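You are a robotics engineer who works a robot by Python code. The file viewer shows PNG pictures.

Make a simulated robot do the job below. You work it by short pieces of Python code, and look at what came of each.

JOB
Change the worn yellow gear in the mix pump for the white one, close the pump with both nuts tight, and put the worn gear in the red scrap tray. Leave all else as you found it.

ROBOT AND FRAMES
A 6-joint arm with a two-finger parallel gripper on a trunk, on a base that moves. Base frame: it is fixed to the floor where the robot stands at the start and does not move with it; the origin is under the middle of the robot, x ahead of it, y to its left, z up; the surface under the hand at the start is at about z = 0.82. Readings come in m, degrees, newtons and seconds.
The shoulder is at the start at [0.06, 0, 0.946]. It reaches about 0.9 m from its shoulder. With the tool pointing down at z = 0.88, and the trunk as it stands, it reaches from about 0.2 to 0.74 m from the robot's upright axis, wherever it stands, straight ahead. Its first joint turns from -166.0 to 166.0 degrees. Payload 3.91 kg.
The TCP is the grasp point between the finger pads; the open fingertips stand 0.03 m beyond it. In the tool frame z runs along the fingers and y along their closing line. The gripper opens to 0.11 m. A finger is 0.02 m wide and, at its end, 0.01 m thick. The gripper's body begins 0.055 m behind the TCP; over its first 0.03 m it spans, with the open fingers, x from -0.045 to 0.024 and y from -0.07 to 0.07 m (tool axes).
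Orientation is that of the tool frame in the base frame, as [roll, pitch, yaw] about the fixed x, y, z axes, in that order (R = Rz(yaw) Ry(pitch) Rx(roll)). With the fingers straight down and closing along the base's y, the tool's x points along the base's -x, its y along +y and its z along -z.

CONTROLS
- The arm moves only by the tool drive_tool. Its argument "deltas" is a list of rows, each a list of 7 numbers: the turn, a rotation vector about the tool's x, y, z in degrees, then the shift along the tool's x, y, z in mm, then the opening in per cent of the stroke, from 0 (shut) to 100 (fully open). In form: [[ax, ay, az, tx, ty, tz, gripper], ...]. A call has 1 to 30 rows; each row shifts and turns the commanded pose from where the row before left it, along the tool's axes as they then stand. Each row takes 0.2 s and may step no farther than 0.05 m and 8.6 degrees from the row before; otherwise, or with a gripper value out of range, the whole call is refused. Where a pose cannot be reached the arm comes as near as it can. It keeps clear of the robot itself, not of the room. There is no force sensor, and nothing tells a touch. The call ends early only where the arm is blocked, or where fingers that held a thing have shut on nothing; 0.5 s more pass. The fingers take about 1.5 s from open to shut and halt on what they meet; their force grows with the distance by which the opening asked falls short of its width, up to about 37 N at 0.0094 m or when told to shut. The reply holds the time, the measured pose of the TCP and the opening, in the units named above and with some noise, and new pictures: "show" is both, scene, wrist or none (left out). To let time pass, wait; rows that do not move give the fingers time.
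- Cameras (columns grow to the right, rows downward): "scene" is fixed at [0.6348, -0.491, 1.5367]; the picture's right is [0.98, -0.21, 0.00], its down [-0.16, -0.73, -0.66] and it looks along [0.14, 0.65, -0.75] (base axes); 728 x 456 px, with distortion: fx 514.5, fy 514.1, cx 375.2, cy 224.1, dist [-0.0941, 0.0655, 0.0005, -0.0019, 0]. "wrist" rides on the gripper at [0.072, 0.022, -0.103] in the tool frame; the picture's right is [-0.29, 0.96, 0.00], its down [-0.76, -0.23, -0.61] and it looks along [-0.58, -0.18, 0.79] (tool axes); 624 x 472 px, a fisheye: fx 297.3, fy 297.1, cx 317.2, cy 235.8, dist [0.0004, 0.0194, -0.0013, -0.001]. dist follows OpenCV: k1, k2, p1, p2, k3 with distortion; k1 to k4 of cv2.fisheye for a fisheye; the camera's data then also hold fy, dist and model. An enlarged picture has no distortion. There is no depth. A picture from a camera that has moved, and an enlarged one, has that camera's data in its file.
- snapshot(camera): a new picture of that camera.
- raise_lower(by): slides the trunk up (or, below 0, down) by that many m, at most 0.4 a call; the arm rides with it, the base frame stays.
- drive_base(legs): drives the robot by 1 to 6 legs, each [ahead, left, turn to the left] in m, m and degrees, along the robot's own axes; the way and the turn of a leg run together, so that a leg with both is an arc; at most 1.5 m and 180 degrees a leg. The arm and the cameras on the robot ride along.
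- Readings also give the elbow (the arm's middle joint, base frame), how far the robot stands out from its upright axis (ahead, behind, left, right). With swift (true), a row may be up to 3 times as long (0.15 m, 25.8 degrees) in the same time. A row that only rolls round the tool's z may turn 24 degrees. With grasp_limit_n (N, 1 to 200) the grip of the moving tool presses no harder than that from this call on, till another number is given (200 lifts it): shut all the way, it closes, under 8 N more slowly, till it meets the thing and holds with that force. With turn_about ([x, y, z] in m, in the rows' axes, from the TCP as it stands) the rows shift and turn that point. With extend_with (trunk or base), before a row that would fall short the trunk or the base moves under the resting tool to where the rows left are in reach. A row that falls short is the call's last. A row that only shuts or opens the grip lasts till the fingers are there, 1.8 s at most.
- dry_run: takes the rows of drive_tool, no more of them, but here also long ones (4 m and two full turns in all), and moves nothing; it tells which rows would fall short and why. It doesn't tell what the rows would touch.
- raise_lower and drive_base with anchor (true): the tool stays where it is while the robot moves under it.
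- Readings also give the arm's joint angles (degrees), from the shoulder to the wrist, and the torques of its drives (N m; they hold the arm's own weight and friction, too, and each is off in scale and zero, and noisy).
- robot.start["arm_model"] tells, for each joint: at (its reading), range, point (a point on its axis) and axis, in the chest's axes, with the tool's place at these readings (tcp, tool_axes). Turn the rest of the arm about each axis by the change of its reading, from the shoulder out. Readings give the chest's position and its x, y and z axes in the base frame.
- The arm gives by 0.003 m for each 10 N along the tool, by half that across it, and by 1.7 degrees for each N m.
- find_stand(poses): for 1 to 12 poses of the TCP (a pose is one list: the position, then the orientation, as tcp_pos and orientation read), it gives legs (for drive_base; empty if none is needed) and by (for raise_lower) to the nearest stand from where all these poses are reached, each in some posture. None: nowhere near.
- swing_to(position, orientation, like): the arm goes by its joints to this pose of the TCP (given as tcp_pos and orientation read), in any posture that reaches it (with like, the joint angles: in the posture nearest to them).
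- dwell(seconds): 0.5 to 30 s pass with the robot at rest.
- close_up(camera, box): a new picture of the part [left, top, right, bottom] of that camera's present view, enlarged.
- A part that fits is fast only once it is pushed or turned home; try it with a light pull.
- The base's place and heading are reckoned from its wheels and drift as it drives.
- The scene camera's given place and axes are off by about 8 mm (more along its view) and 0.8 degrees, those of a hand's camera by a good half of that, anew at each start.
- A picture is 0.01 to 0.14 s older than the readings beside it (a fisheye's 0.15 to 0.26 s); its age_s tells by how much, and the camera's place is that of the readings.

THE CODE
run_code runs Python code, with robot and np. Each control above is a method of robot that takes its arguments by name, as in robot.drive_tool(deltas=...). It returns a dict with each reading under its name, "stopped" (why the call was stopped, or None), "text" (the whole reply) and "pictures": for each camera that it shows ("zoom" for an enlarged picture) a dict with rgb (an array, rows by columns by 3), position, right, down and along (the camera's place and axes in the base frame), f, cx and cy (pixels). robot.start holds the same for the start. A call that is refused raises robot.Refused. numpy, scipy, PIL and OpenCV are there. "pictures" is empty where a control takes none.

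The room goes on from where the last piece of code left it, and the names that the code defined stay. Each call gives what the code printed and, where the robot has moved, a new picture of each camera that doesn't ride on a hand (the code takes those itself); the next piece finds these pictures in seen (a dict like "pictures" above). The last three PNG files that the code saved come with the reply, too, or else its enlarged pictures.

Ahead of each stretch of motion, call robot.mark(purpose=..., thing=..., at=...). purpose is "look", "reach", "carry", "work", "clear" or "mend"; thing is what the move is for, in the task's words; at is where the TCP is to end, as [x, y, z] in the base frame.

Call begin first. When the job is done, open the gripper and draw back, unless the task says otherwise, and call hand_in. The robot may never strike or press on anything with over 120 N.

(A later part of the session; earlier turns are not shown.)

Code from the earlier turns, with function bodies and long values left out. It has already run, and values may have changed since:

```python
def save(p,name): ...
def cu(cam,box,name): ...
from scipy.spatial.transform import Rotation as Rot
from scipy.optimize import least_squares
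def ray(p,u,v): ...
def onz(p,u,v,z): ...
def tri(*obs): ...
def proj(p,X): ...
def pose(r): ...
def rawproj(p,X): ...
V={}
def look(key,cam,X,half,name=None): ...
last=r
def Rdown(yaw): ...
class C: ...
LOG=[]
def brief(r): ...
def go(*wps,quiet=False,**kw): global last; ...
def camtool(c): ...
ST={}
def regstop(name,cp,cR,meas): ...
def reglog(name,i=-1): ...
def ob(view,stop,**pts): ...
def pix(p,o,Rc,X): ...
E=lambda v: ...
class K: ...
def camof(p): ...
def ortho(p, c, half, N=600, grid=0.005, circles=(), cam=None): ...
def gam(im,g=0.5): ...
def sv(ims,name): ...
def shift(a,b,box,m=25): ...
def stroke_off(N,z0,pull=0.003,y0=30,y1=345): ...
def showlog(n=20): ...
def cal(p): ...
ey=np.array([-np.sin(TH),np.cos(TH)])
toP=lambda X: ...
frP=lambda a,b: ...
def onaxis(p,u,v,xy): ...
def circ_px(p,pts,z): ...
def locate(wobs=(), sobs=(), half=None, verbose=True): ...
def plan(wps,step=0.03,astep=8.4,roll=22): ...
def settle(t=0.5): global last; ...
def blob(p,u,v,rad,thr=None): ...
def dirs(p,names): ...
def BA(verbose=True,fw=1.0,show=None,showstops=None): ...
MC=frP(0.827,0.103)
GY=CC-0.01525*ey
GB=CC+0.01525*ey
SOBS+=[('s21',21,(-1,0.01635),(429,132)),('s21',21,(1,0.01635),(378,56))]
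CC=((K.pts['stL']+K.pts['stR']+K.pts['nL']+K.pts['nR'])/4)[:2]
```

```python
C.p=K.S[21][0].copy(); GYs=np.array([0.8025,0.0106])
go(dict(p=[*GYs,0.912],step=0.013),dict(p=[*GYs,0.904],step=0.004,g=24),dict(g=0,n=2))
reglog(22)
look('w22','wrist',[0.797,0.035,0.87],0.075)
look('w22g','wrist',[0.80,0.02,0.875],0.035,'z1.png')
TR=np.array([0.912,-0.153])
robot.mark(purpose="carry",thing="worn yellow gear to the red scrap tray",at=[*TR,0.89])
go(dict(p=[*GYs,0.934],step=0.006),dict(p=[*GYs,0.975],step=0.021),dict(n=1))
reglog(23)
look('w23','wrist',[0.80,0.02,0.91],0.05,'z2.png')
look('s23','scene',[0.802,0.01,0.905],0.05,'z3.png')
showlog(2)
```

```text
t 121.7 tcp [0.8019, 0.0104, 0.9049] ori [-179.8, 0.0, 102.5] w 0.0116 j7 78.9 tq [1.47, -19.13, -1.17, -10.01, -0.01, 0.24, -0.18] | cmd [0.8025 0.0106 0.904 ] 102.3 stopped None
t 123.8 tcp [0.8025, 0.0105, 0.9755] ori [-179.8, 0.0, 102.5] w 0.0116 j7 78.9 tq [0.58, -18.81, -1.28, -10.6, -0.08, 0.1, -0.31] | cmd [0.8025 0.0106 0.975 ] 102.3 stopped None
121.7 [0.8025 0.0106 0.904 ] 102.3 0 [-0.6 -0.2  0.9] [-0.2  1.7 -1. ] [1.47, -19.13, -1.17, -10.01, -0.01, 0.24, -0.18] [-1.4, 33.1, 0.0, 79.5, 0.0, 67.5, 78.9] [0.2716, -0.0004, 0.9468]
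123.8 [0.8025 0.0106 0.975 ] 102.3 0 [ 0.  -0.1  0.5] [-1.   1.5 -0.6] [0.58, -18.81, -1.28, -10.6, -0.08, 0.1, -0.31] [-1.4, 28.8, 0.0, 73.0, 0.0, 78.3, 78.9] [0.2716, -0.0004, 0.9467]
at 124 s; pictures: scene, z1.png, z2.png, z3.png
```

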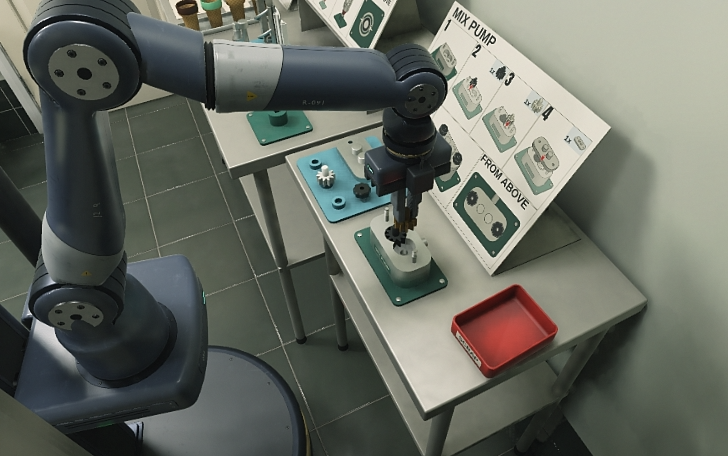

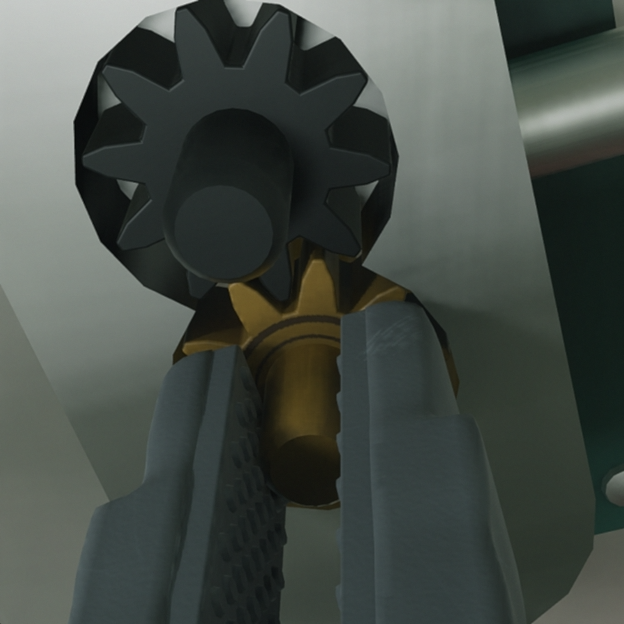

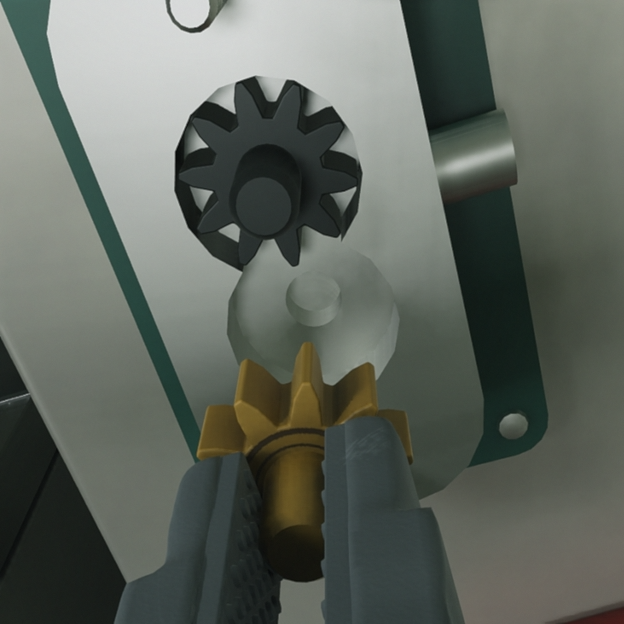

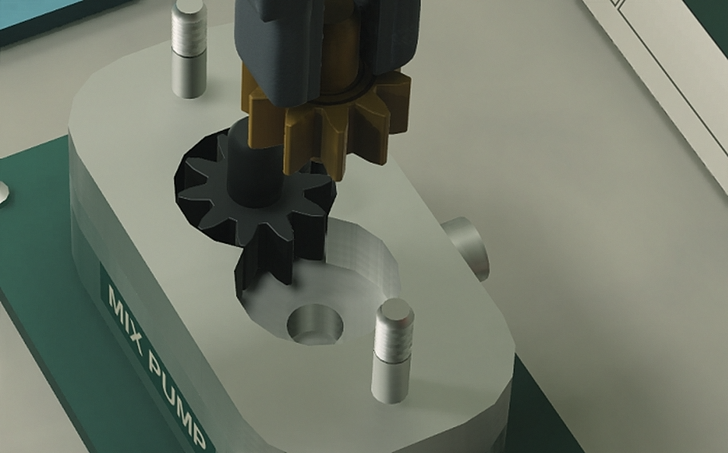

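```python
look('s23t','scene',[0.912,-0.153,0.835],0.07,'z1.png')
look('w23p','wrist',[0.797,0.035,0.87],0.075,'z2.png')
look('s23m','scene',[0.75,0.22,0.84],0.06,'z3.png')
```

```text
at 124 s; pictures: z1.png, z2.png, z3.png
```

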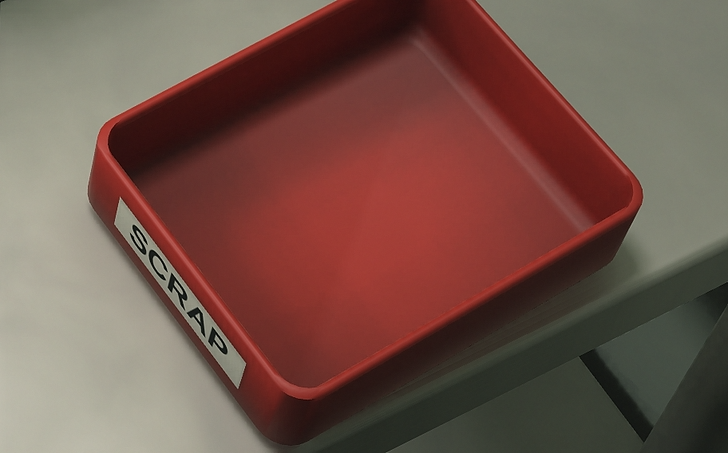

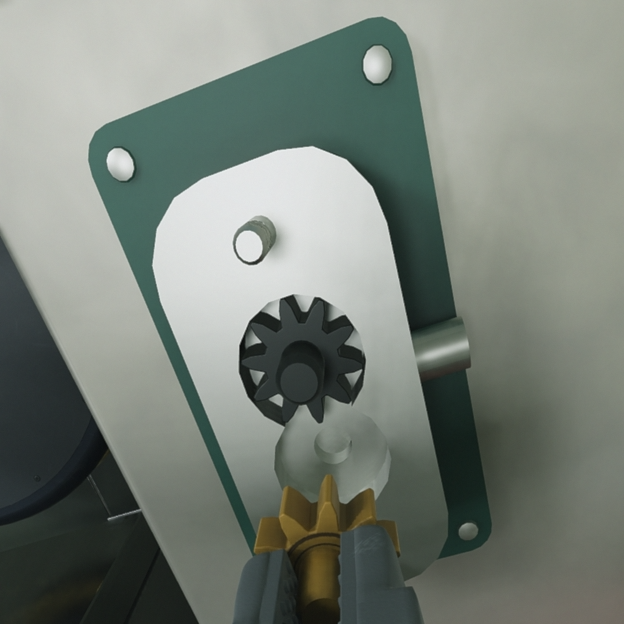

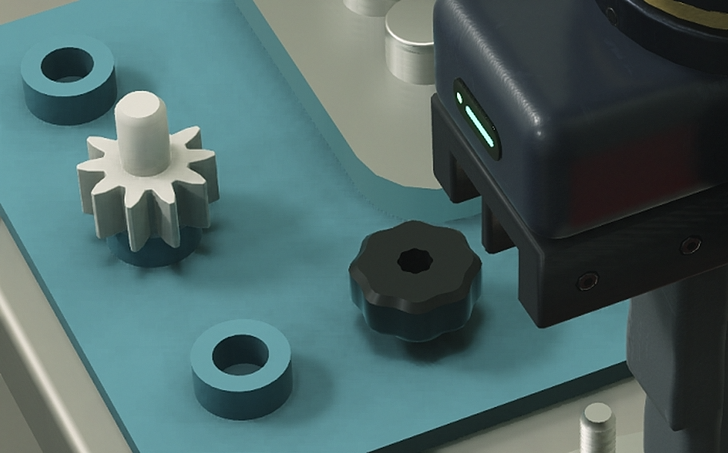

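```python
ob('w23p',23,sFL=(120.5,163.5),sBL=(377.5,64.5),sBR=(468.5,531.5),stL=(249,245.5),bt=(299,382))
ob('w23',23,sBR=(513.5,426),bt=(264,206))
BA(showstops=[23],show=['bt','yt','gt','stL','stR'])
t=cal(V['s23t']); b=onz(t,88,195,0.822); print('tray rim',onaxis(V['s23t'],98,137,b))
zr=onaxis(V['s23t'],98,137,b)[0][2]
c=[onz(t,*q,zr) for q in [(98,135),(643,193),(300,400)]]; print(c,(c[0]+c[1])/2)
GP=CC-0.0152*ey; print('pocket',GP)
print('hole top',onaxis(V['s23'],315.5,326,GP),onaxis(V['w23'],313.5,301.5,GP),'bottom edge',onaxis(V['w23'],316,311,GP-0.0058*np.array([0.11,0.99])),'top edge',onaxis(V['w23'],314,326.5,GP-0.0058*np.array([0.11,0.99])))
sv([gam(ortho(V[v],[*CC,0.8705],0.04,600),0.6) for v in ('w23','s23')],'z1.png')
g=K.pts['gt']; sv([ortho(V[v],[g[0],g[1],g[2]-0.0188],0.025,500,circles=[0.0176]) for v in ('w16g','s23m')],'z2.png')
```

```text
cost 85.03324164714824 mount [ 0.002   0.0035 -0.0008] [-0.0063 -0.101  -0.3863] sd [0.0004 0.0004 0.0008] scene [ 0.01    0.0013 -0.013 ] [-0.0667  0.7306 -0.9662] 
off [ 0.     -0.0001 -0.0001] [0.0898 0.0712 0.0866] 0.009668519898356584 0.0299814736490975 0.0009718071615150086
23 [0.8021 0.0112 0.9743] [-0.0004  0.0007 -0.0006] [-0.094   0.1032  0.0245]
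bt [0.7961 0.0403 0.8897] [0.0002 0.0003 0.0008]
gt [0.7087 0.2294 0.8716] [0.0006 0.0012 0.0015]
stL [0.7888 0.0731 0.8996] [0.0003 0.0003 0.0008]
stR [ 0.8097 -0.023   0.8993] [0.0003 0.0003 0.0008]
yt [0.8025 0.0108 0.8895] [0.0002 0.0003 0.0008]
('s17', 'stR', array([-0.2, -2.7]))
('w16r', 'gt', array([-2.1,  2.6]))
('s4', -1, -0.0229, array([1.7, 0.9]))
('s21', 1, 0.01635, array([-3.3,  0.3]))
tray rim (array([ 0.8402, -0.1288,  0.8556]), array([-0.0004,  0.0002]))
[array([ 0.8404, -0.1282,  0.8556]), array([ 0.9861, -0.1832,  0.8556]), array([ 0.8668, -0.2194,  0.8556])] [ 0.9133 -0.1557  0.8556]
pocket [0.8024 0.0103]
hole top (array([0.8026, 0.0102, 0.8546]), array([ 0.0002, -0.0001])) (array([0.8024, 0.0103, 0.8568]), array([ 0., -0.])) bottom edge (array([0.8025, 0.0045, 0.847 ]), array([ 0.0007, -0.0001])) top edge (array([0.8021, 0.0045, 0.857 ]), array([ 0.0003, -0.    ]))
at 124 s; pictures: z1.png, z2.png
```

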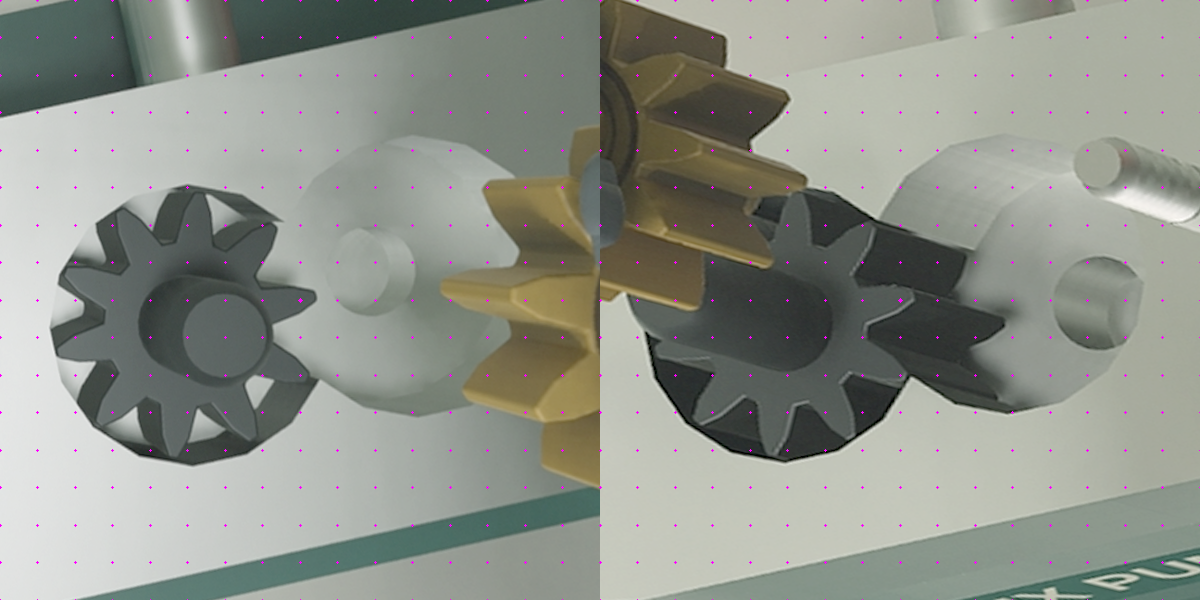

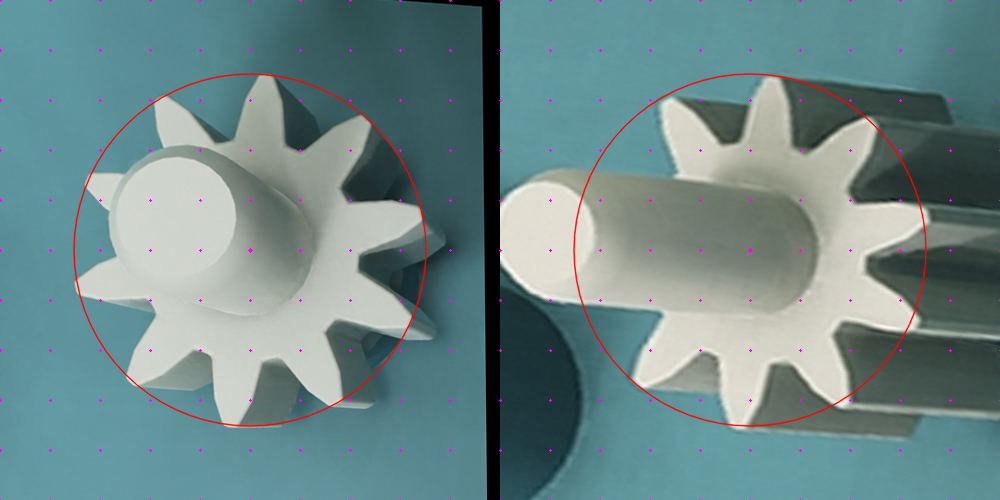

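```python
TR=np.array([0.912,-0.155])
go(dict(p=[0.85,-0.06,0.975],step=0.04),dict(p=[0.90,-0.137,0.953],step=0.035),dict(p=[*TR,0.925],step=0.02),dict(p=[*TR,0.89],step=0.018),dict(p=[*TR,0.882],step=0.004))
look('sx','scene',[0.912,-0.153,0.85],0.07,'z1.png')
robot.mark(purpose="clear",thing="worn yellow gear",at=[*TR,0.93])
go(dict(g=30,n=2),dict(p=[*TR,0.925],step=0.022),dict(p=[0.895,-0.125,0.965]))
look('s24','scene',[0.912,-0.153,0.85],0.07,'z2.png')
showlog(2)
```

```text
t 126.4 tcp [0.9134, -0.1551, 0.8844] ori [-179.8, -0.1, 102.5] w 0.0116 j7 62.7 tq [0.22, -26.59, -0.19, -10.51, -0.06, 0.36, 0.01] | cmd [ 0.912 -0.155  0.882] 102.3 stopped None
t 128.5 tcp [0.8961, -0.1259, 0.9664] ori [-179.8, 0.0, 102.5] w 0.0334 j7 65.0 tq [-0.01, -25.73, -0.42, -10.64, -0.03, 0.07, -0.07] | cmd [ 0.895 -0.125  0.965] 102.3 stopped None
126.4 [ 0.912 -0.155  0.882] 102.3 0 [ 1.4 -0.1  2.4] [1.5 0.1 1.5] [0.22, -26.59, -0.19, -10.51, -0.06, 0.36, 0.01] [14.8, 54.5, 0.0, 46.2, 0.0, 79.5, 62.7] [0.2717, -0.0016, 0.9465]
128.5 [ 0.895 -0.125  0.965] 102.3 30 [ 1.1 -0.9  1.4] [ 2.2 -0.5  0.9] [-0.01, -25.73, -0.42, -10.64, -0.03, 0.07, -0.07] [12.5, 47.0, 0.0, 45.3, -0.1, 87.8, 65.0] [0.2716, -0.0015, 0.9465]
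at 129 s; pictures: scene, z1.png, z2.png
```

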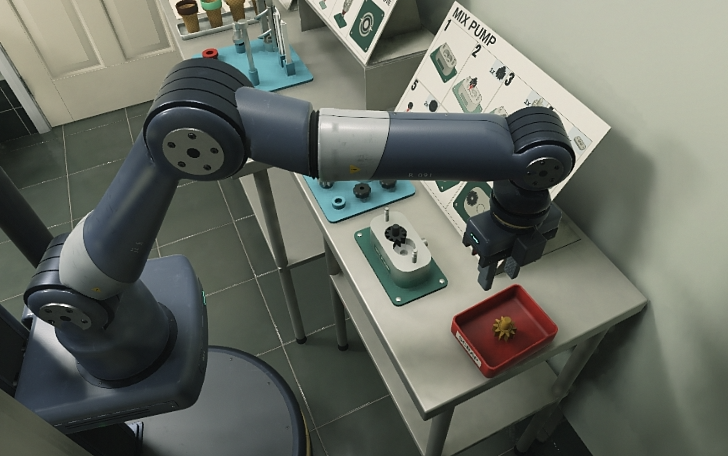

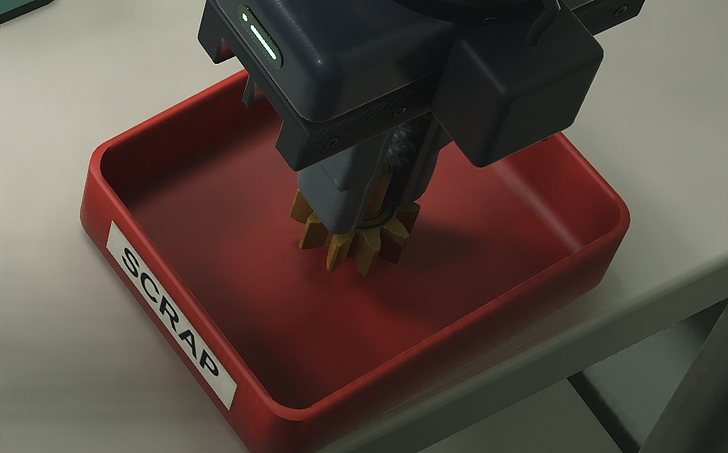

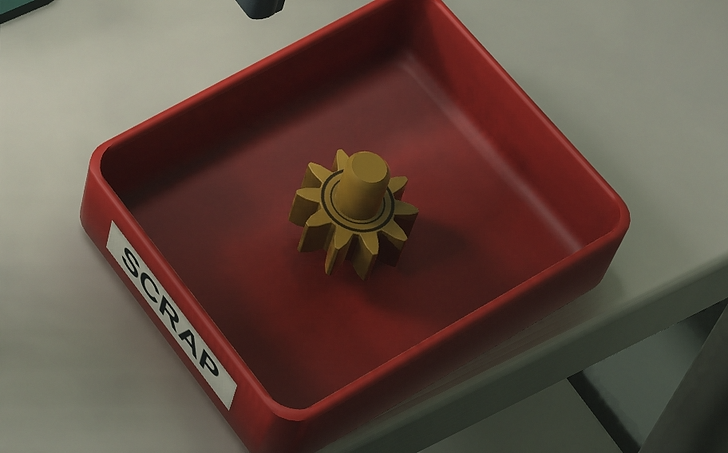

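```python
GW=np.array([0.7085,0.2292])
C.p+=np.array([0.001,0,0.001])
robot.mark(purpose="reach",thing="white gear",at=[*GW,0.886])
go(dict(p=[0.73,0.19,0.962],yaw=87,step=0.046),dict(p=[0.711,0.225,0.94],yaw=84.7,step=0.025),dict(p=[*GW,0.913],step=0.014),dict(n=2))
reglog(25)
look('w25','wrist',[0.708,0.24,0.85],0.06,'z1.png')
look('s25','scene',[0.709,0.229,0.872],0.04,'z2.png')
showlog(1)
```

```text
t 131.6 tcp [0.7062, 0.2313, 0.9135] ori [179.8, 0.0, 84.9] w 0.0334 j7 126.7 tq [0.38, -17.47, -0.51, -9.55, -0.05, 0.17, -0.21] | cmd [0.7085 0.2292 0.913 ] 84.7 stopped None
131.6 [0.7085 0.2292 0.913 ] 84.7 30 [-2.3  2.1  0.5] [-0.6  2.8 -1. ] [0.38, -17.47, -0.51, -9.55, -0.05, 0.17, -0.21] [-31.6, 28.2, 0.0, 85.4, 0.0, 66.2, 126.7] [0.2706, 0.0003, 0.9452]
at 132 s; pictures: scene, z1.png, z2.png
```

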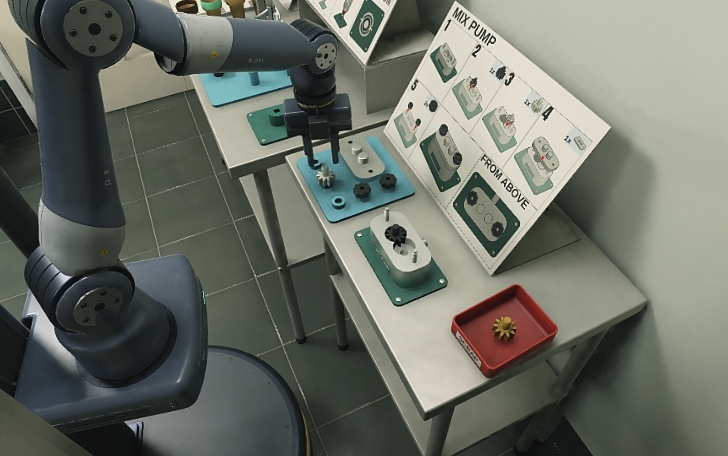

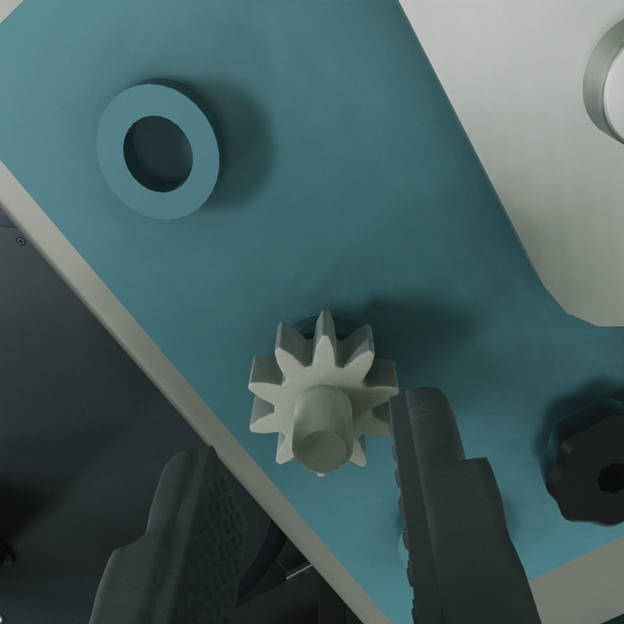

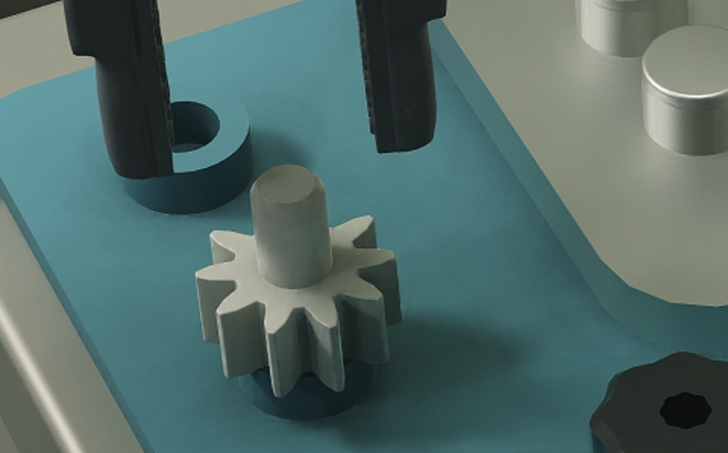

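```python
ST[25]['p']=ST[25]['p']+[-0.0015,0.002,0]
uv,s=circ_px(V['w25'],[(152,116),(123,149),(165,192),(193,159)],0.836)
ob('w25',25,r3=tuple(uv),gt=(322,451),mL=(613,477))
ob('s25','s',gt=(287,183.5),mL=(685.5,410)); ob('s23m','s',gt=(139.5,104),r1=(240.5,354),r3=(67,65),mL=(415,261))
SOBS+=[('s25',25,(-1,-0.0167),(173,174)),('s25',25,(-1,0.0167),(377,153))]
BA(showstops=[25],show=['bt','yt','gt','stL','stR','r1','r3','mL'])
P,R,_=K.S[25]; print('gear top in tool',R.T@(K.pts['gt']-P),Rot.from_matrix(R).as_euler('xyz',degrees=True))
g=K.pts['gt']; sv([ortho(V[v],[g[0],g[1],g[2]-0.0188],0.025,500,circles=[0.0176]) for v in ('w25','s25')],'z2.png')
```

```text
cost 98.20848832580289 mount [ 0.0021  0.0034 -0.0008] [-0.0426 -0.1136 -0.5237] sd [0.0004 0.0004 0.0008] scene [ 0.0126  0.0006 -0.0149] [ 0.0319  0.7858 -0.7677] 
off [ 0.     -0.     -0.0001] [0.0819 0.0558 0.0921] 0.009680620050877622 0.029979501742560314 0.000953763422768315
25 [0.7074 0.2318 0.9128] [ 0.0004  0.0006 -0.0001] [-0.0797 -0.1874  0.0218]
bt [0.796  0.0404 0.8897] [0.0002 0.0002 0.0008]
gt [0.708  0.2285 0.8723] [0.0004 0.0005 0.0008]
mL [0.7681 0.1817 0.8476] [0.0003 0.0005 0.0009]
r1 [0.7209 0.1703 0.8367] [0.0004 0.0004 0.0009]
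r3 [0.6949 0.2872 0.8374] [0.0005 0.0006 0.0009]
stL [0.7886 0.0732 0.8996] [0.0002 0.0003 0.0008]
stR [ 0.8099 -0.0229  0.8994] [0.0003 0.0003 0.0008]
yt [0.8026 0.0108 0.8895] [0.0002 0.0003 0.0008]
('s17', 'stR', array([-0.2, -2.7]))
('w16r', 'gt', array([-2.1,  2.6]))
('f1', 1, -0.055, array([-1.1, -1.7]))
('f2', 1, 0.055, array([0.3, 1.6]))
('w4', -1, -0.0229, array([-0.2,  1.6]))
('s4', -1, -0.0229, array([1.6, 0.8]))
('s2f', -1, 0.055, array([-1.7,  0.3]))
('s21', -1, 0.01635, array([-1.6,  0.1]))
('s21', 1, 0.01635, array([-3.6,  0.3]))
('s25', -1, -0.0167, array([3.1, 0.3]))
('s25', -1, 0.0167, array([ 4.4, -0. ]))
gear top in tool [-0.0032  0.0008  0.0405] [179.8691  -0.0142  84.814 ]
at 132 s; pictures: z2.png
```

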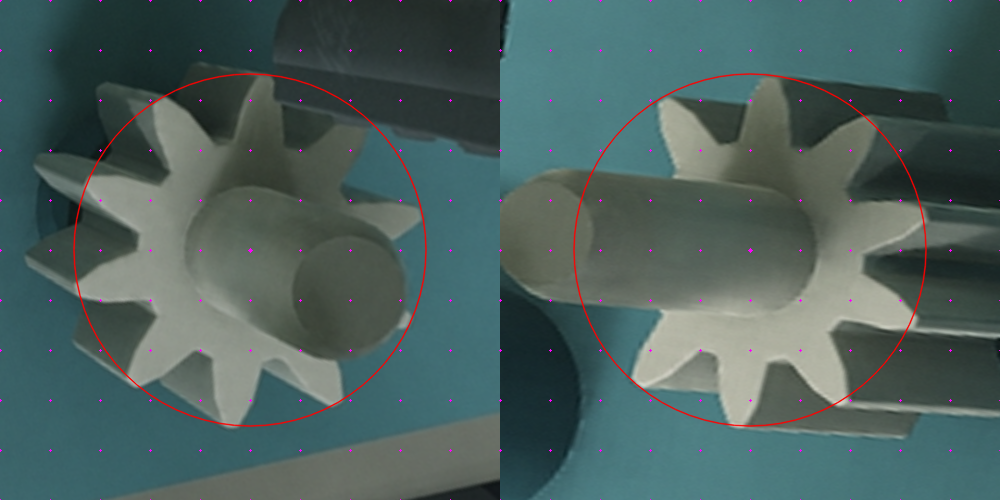

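```python
C.p=K.S[25][0].copy()+[-0.0004,0,0]; GW=np.array([0.7080,0.2286])
go(dict(p=[*GW,0.903]),dict(p=[*GW,0.8872],step=0.006,g=24),dict(g=0,n=2))
reglog(26)
look('w26','wrist',[0.708,0.235,0.86],0.035,'z1.png')
look('s26','scene',[0.709,0.229,0.872],0.04)
robot.mark(purpose="carry",thing="white gear into the pump",at=[*GP,0.904])
go(dict(p=[*GW,0.903],step=0.006),dict(p=[0.714,0.215,0.945],yaw=87,step=0.024),dict(p=[0.74,0.155,0.975],yaw=92,step=0.036),dict(p=[0.795,0.027,0.975],yaw=101,step=0.036),dict(p=[*GP,0.968],yaw=102.3,step=0.012),dict(n=2))
reglog(27)
look('w27p','wrist',[0.797,0.035,0.87],0.075,'z2.png')
look('w27','wrist',[0.80,0.02,0.91],0.04,'z1.png')
look('s27','scene',[0.802,0.01,0.905],0.05,'z3.png')
showlog(2)
```

```text
t 133.6 tcp [0.7092, 0.2262, 0.8885] ori [-180.0, 0.2, 84.8] w 0.0114 j7 126.1 tq [0.13, -15.96, -0.76, -8.43, -0.01, -0.1, -0.21] | cmd [0.708  0.2286 0.8872] 84.7 stopped None
t 136.7 tcp [0.804, 0.0075, 0.9692] ori [-179.9, 0.1, 102.5] w 0.0114 j7 78.4 tq [0.9, -18.61, -1.15, -10.53, -0.11, 0.2, -0.14] | cmd [0.8024 0.0103 0.968 ] 102.3 stopped None
133.6 [0.708  0.2286 0.8872] 84.7 0 [ 1.2 -2.4  1.3] [ 0.7 -0.5 -0.2] [0.13, -15.96, -0.76, -8.43, -0.01, -0.1, -0.21] [-31.0, 30.2, 0.0, 87.3, 0.0, 62.5, 126.1] [0.2706, 0.0002, 0.9452]
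136.7 [0.8024 0.0103 0.968 ] 102.3 0 [ 1.6 -2.8  1.2] [ 0.4 -1.7 -1.6] [0.9, -18.61, -1.15, -10.53, -0.11, 0.2, -0.14] [-1.0, 29.4, 0.0, 73.6, -0.1, 77.1, 78.4] [0.2708, -0.0002, 0.9452]
at 137 s; pictures: scene, z2.png, z1.png, z3.png
```

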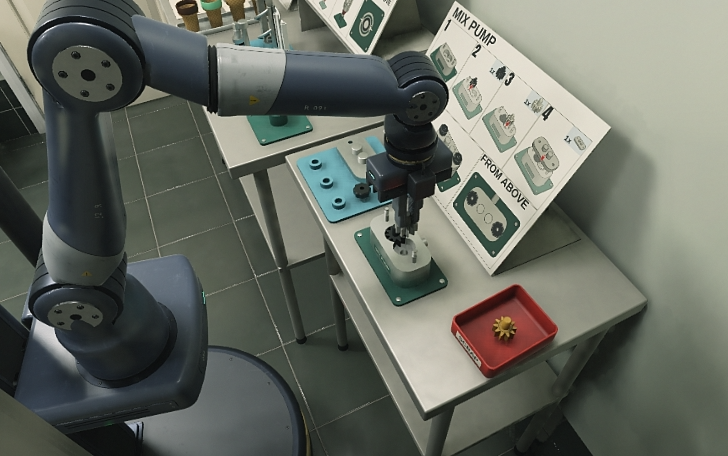

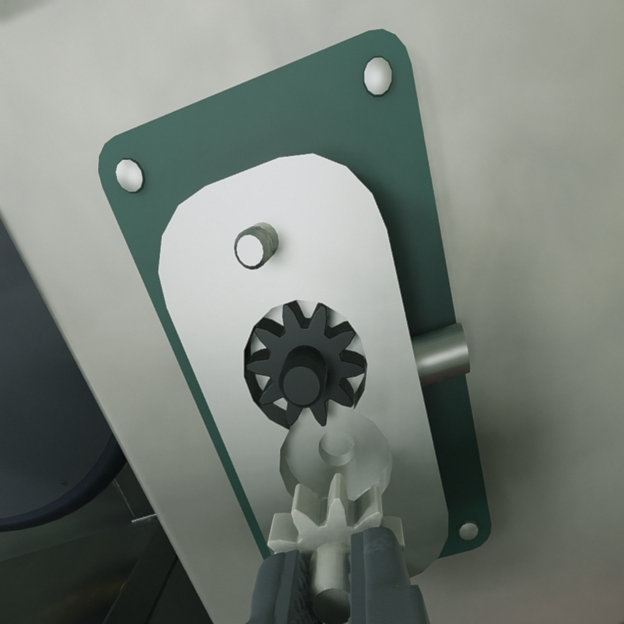

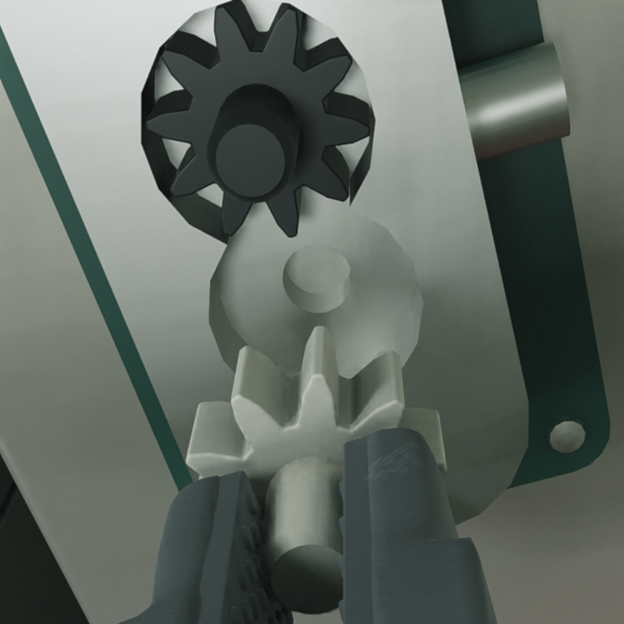

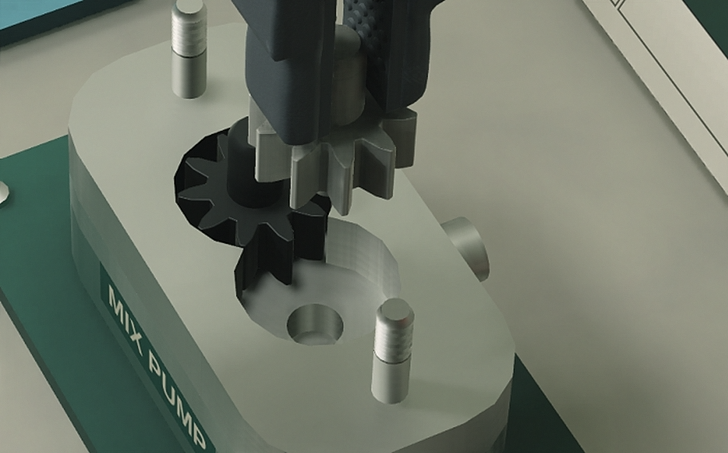

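```python
P,R=locate([('w27p','sFL',(130,175)),('w27p','sBL',(378,76)),('w27p','sBR',(469,531.5)),('w27p','stL',(250,251)),('w27p','bt',(301,386)),('w27','bt',(251,159)),('w27','sBR',(567.5,436))])
def fitgear(obs,c0,ph0=12.3):
    def f(x):
        Rg=E([x[3],x[4],0])@E([0,0,x[5]]); out=[]
        for v,k,bot,uv in obs:
            a=np.radians(36*k); X=x[:3]+Rg@np.array([x[6]*np.cos(a),x[6]*np.sin(a),-x[7]*bot])
            out+=list(pix(V[v],*camof(V[v]),X)-uv)
        return np.r_[out,(x[6]-0.0176)/0.0002,(x[7]-0.015)/0.0005,x[3]/0.02,x[4]/0.02]
    s=least_squares(f,[*c0,0,0,np.radians(ph0),0.0176,0.015],x_scale=0.001); x=s.x
    print('centre',x[:3],'tilt',np.degrees(x[3:5]),'phase',np.degrees(x[5]),'r,h',x[6:],'res',s.fun.round(1)); return x
x=fitgear([('w27',2,0,(318,373)),('w27',3,0,(237,398)),('w27',1,0,(400,403)),('w27',4,0,(188,460)),('w27',2,1,(320,326)),('w27',3,1,(243,347)),('w27',1,1,(397,352)),('w27',4,1,(197,407)),
 ('s27',7,0,(345,172)),('s27',6,0,(294,166)),('s27',8,0,(392,152)),('s27',5,0,(256,133)),('s27',9,0,(416,115)),('s27',7,1,(344,215)),('s27',6,1,(294,208)),('s27',8,1,(391,196)),('s27',5,1,(257,179)),('s27',9,1,(414,163))],[*GP,0.935])
print('in tool',R.T@(x[:3]-P))
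sv([gam(ortho(V[v],x[:3],0.025,500,circles=[0.0176]),0.7) for v in ('w27','s27')],'z1.png')
sv([gam(ortho(V[v],[*GP,0.8706],0.025,450,circles=[0.0187]),0.9) for v in ('w27','s27','w21g')],'z2.png')
```

```text
actual [0.8038 0.0074 0.9677] minus cmd mm [ 1.35 -2.84 -0.27] rot [-0.11  0.1   0.05] res [-0.1 -0.2  0.3  0.1 -0.6 -0.1  0.6 -0.3  0.7 -0.4  0.2  0.6 -1.   0.3]
centre [0.8035 0.0078 0.9324] tilt [ 1.4636 -0.3526] phase 12.004434924143336 r,h [0.0177 0.0149] res [-0.2  1.9 -2.4 -0.9 -0.3 -0.2 -1.2 -2.1  0.3  0.4  0.   0.6 -0.8  1.
  1.3 -1.3  2.1 -1.4  0.7 -2.8  2.   0.8  1.5  0.7  1.1  2.   0.5  0.3
 -1.1 -0.1 -0.2  1.6 -0.7 -0.4 -0.4 -1.   0.6 -0.2  1.3 -0.3]
in tool [ 0.0005 -0.0001  0.0353]
at 137 s; pictures: z1.png, z2.png
```

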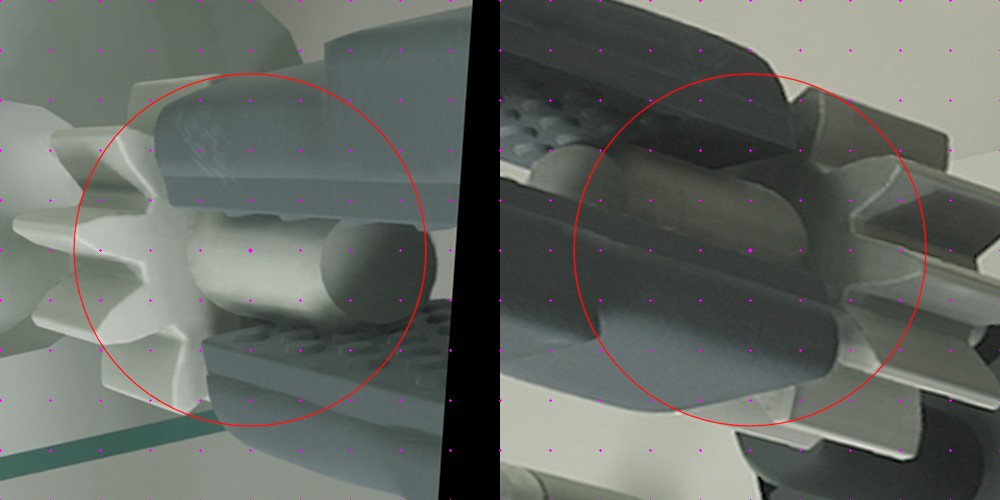

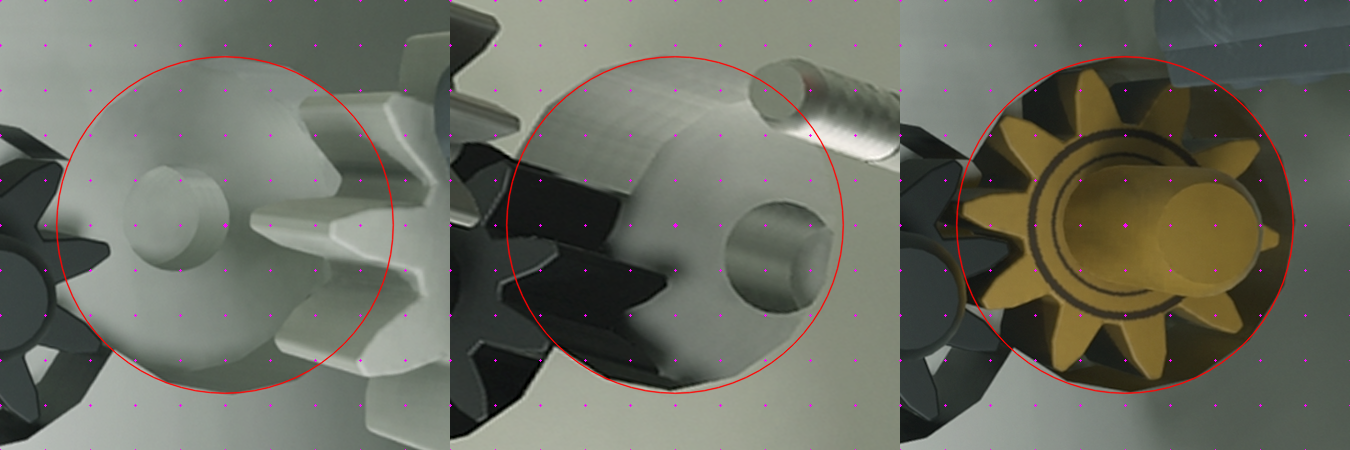

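```python
C.p=P.copy(); tg=P[:2]+np.array([-0.0012,0.0022])
go(dict(p=[*tg,0.950],step=0.01),dict(p=[*tg,0.9245],step=0.007),dict(n=2))
reglog(28)
look('w28p','wrist',[0.797,0.035,0.87],0.075,'z2.png')
look('w28','wrist',[0.80,0.02,0.88],0.035,'z1.png')
look('s28','scene',[0.802,0.01,0.885],0.035,'z3.png')
showlog(1)
```

```text
t 138.7 tcp [0.8031, 0.0101, 0.9253] ori [-179.8, 0.1, 102.5] w 0.0114 j7 78.8 tq [1.25, -19.58, -1.07, -10.04, 0.0, 0.04, -0.28] | cmd [0.8026 0.0096 0.9245] 102.3 stopped None
138.7 [0.8026 0.0096 0.9245] 102.3 0 [0.5 0.5 0.8] [ 0.4  1.2 -0.7] [1.25, -19.58, -1.07, -10.04, 0.0, 0.04, -0.28] [-1.3, 31.7, 0.0, 77.8, -0.1, 70.6, 78.8] [0.2709, -0.0002, 0.9451]
at 139 s; pictures: scene, z2.png, z1.png, z3.png
```

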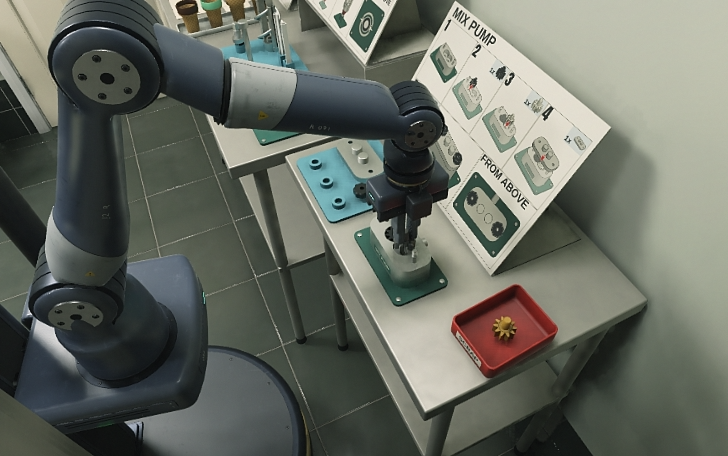

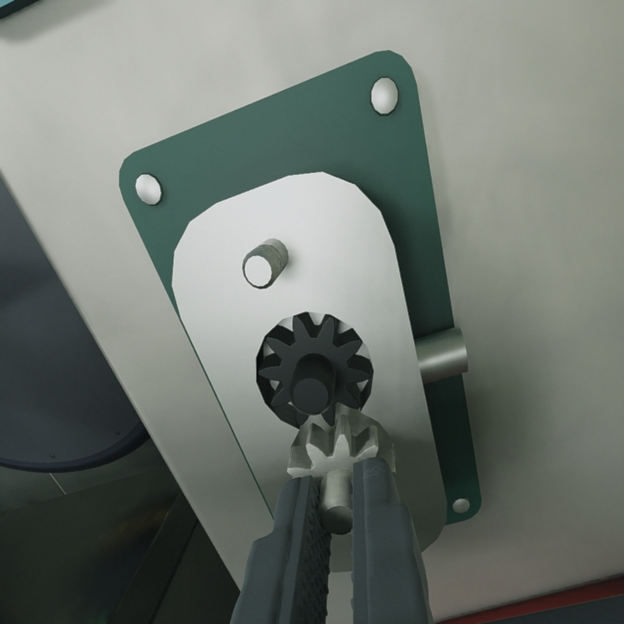

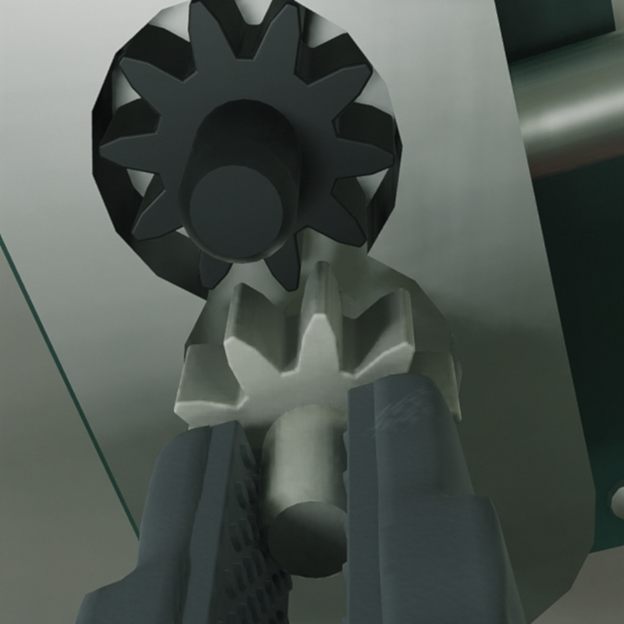

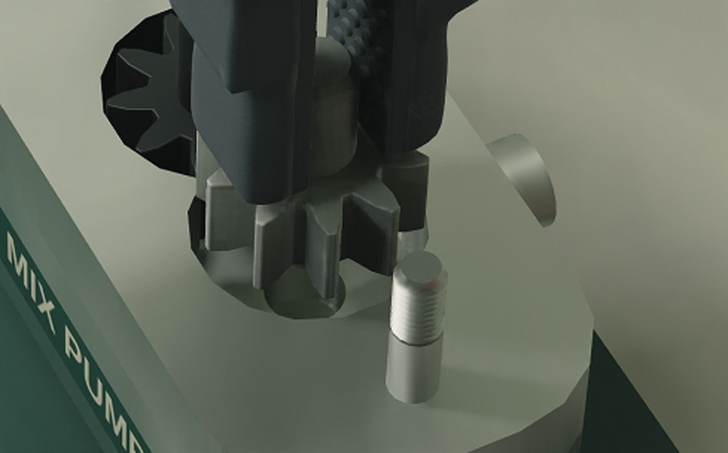

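```python
P,R=locate([('w28p','sFL',(148.5,189)),('w28p','sBL',(385,95.5)),('w28p','sBR',(461,506)),('w28p','stL',(258,271)),('w28p','bt',(311,396)),('w28','bt',(236,210))])
x=fitgear([('w28',2,0,(319,315)),('w28',3,0,(229,340)),('w28',1,0,(410,346)),('w28',4,0,(176,408)),('w28',2,1,(321,262)),('w28',3,1,(238,285)),('w28',1,1,(406,290)),('w28',4,1,(187,349)),
 ('s28',7,0,(331,235)),('s28',6,0,(259,227)),('s28',8,0,(396,207)),('s28',5,0,(207,181)),('s28',9,0,(429,157)),('s28',7,1,(329,297)),('s28',6,1,(258,289)),('s28',5,1,(207,246)),('s28',9,1,(425,226))],[*GP,0.89])
print('bottom centre',x[:3]+E([x[3],x[4],0])@[0,0,-0.015],GP,R.T@(x[:3]-P))
```

```text
actual [0.8025 0.0103 0.9252] minus cmd mm [-0.02  0.65  0.62] rot [-0.07  0.13  0.1 ] res [-0.2 -0.2 -0.2 -0.3  0.2  0.2 -0.1 -0.4 -0.3 -0.4  0.1  0.6]
centre [0.8025 0.0107 0.8906] tilt [ 0.3823 -0.1383] phase 12.796304952006357 r,h [0.0178 0.0157] res [ 1.  -0.3 -0.7  0.7  1.1 -1.3  0.3  1.3  1.7 -1.  -0.   0.6  0.8 -0.6
  2.5  1.9  0.4 -1.1 -0.4 -2.6  0.1  1.3 -0.5  2.6 -1.6  0.8 -0.8  1.2
 -1.6 -0.3 -2.   2.  -2.2 -3.6  0.8  1.4  0.3 -0.1]
bottom centre [0.8026 0.0108 0.8756] [0.8024 0.0103] [0.0005 0.0002 0.0346]
at 139 s; pictures: none, as the robot has not moved
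```

```python
C.p=P.copy(); tg=P[:2]+np.array([-0.0001,-0.0004])
go(dict(p=[*tg,0.9215],step=0.004),dict(p=[*tg,0.9160],step=0.002))
tq=last['joint torques']; zz=(last['tcp_pos'][2]+camtool(LOG[-1][4])[0][2]+0.001)/2; print(tq[1]+tq[3],zz)
if tq[1]+tq[3]<-26.5 and zz<0.9185:
    go(dict(p=[*tg,0.9047],step=0.002),dict(n=1))
look('w29p','wrist',[0.797,0.035,0.87],0.075,'z2.png')
look('w29','wrist',[0.80,0.02,0.875],0.035,'z1.png')
look('s29','scene',[0.802,0.01,0.885],0.035,'z3.png')
showlog(2)
```

```text
t 139.8 tcp [0.803, 0.0109, 0.9155] ori [-179.8, 0.1, 102.5] w 0.0114 j7 78.9 tq [0.07, -20.36, -0.9, -10.2, -0.09, 0.18, -0.04] | cmd [0.8024 0.0098 0.916 ] 102.3 stopped None
-30.56 0.914840453255122
t 141.3 tcp [0.803, 0.0094, 0.9053] ori [-179.9, 0.1, 102.5] w 0.0114 j7 78.8 tq [0.91, -17.99, -0.21, -9.35, -0.12, 0.37, -0.11] | cmd [0.8024 0.0098 0.9047] 102.3 stopped None
139.8 [0.8024 0.0098 0.916 ] 102.3 0 [ 0.6  1.1 -0.5] [-0.2  1.1 -2.8] [0.07, -20.36, -0.9, -10.2, -0.09, 0.18, -0.04] [-1.3, 32.4, 0.0, 78.6, -0.1, 69.2, 78.9] [0.2709, -0.0002, 0.9452]
141.3 [0.8024 0.0098 0.9047] 102.3 0 [ 0.6 -0.4  0.6] [-0.6 -0.1 -0.2] [0.91, -17.99, -0.21, -9.35, -0.12, 0.37, -0.11] [-1.2, 33.0, 0.0, 79.6, -0.1, 67.5, 78.8] [0.2709, -0.0002, 0.9452]
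at 141 s; pictures: scene, z2.png, z1.png, z3.png
```

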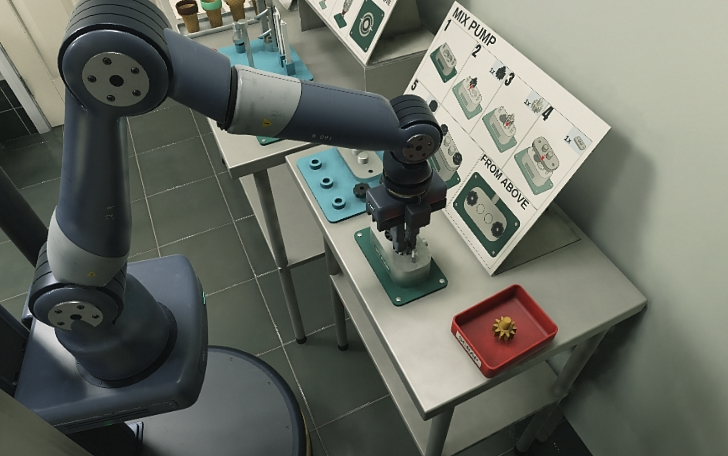

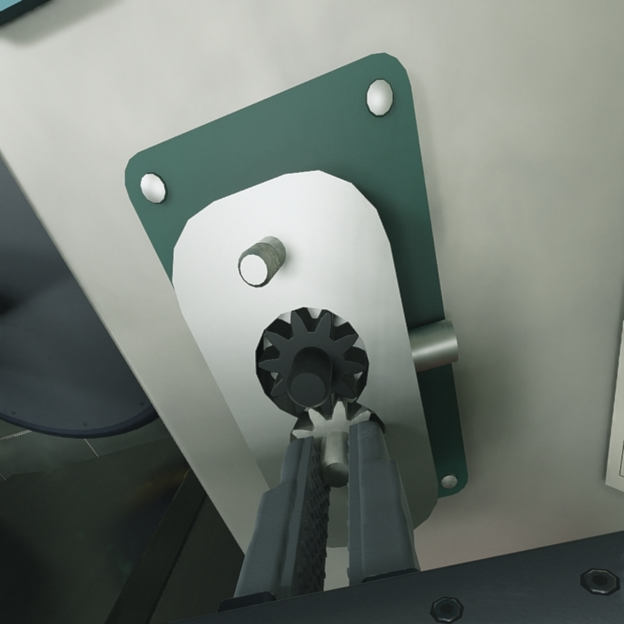

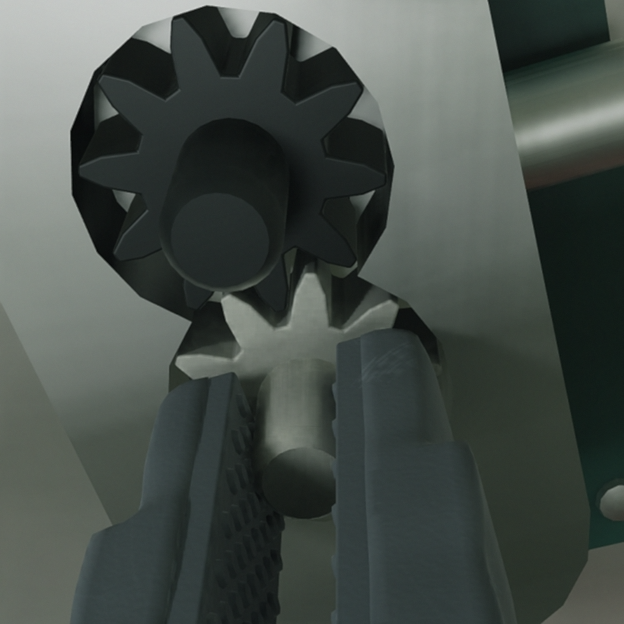

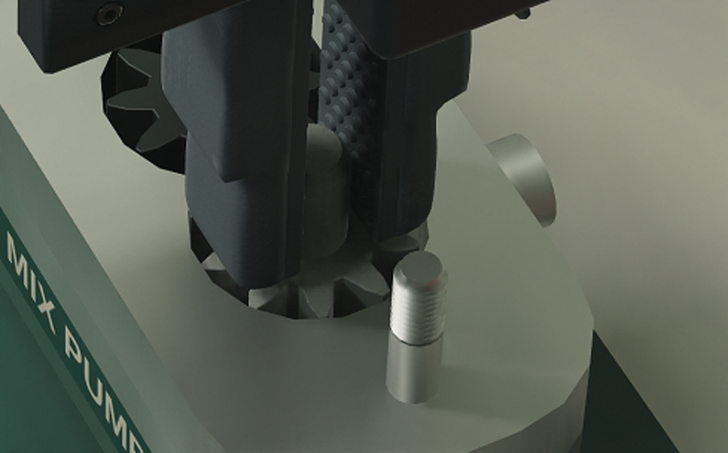

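```python
robot.mark(purpose="clear",thing="white gear",at=[*tg,0.945])
go(dict(g=28,n=2),dict(p=[*tg,0.945],step=0.02),quiet=True)
MCg=np.array([0.7862,0.2775])
robot.mark(purpose="reach",thing="pump cover",at=[*MCg,0.8575])
go(dict(p=[0.80,0.04,0.953],g=72),dict(p=[0.793,0.17,0.95],step=0.044),dict(p=[0.787,0.262,0.915],step=0.034),dict(p=[*MCg,0.888],step=0.016),dict(n=2))
reglog(30)
look('w30','wrist',[*(MC+0.015*ey),0.83],0.07,'z1.png')
look('s30','scene',[*MC,0.84],0.07,'z2.png')
look('s30p','scene',[0.7988,0.022,0.875],0.035,'z3.png')
showlog(1)
```

```text
t 146.2 tcp [0.7871, 0.276, 0.887] ori [-179.9, 0.0, 102.4] w 0.0797 j7 108.7 tq [0.29, -23.61, -1.31, -11.02, 0.04, 0.08, -0.14] | cmd [0.7862 0.2775 0.888 ] 102.3 stopped None
146.2 [0.7862 0.2775 0.888 ] 102.3 72 [ 0.9 -1.5 -1. ] [ 0.4 -0.4 -1. ] [0.29, -23.61, -1.31, -11.02, 0.04, 0.08, -0.14] [-31.2, 42.9, 0.0, 66.3, 0.0, 70.7, 108.7] [0.2709, 0.0004, 0.9452]
at 146 s; pictures: scene, z1.png, z2.png, z3.png
```

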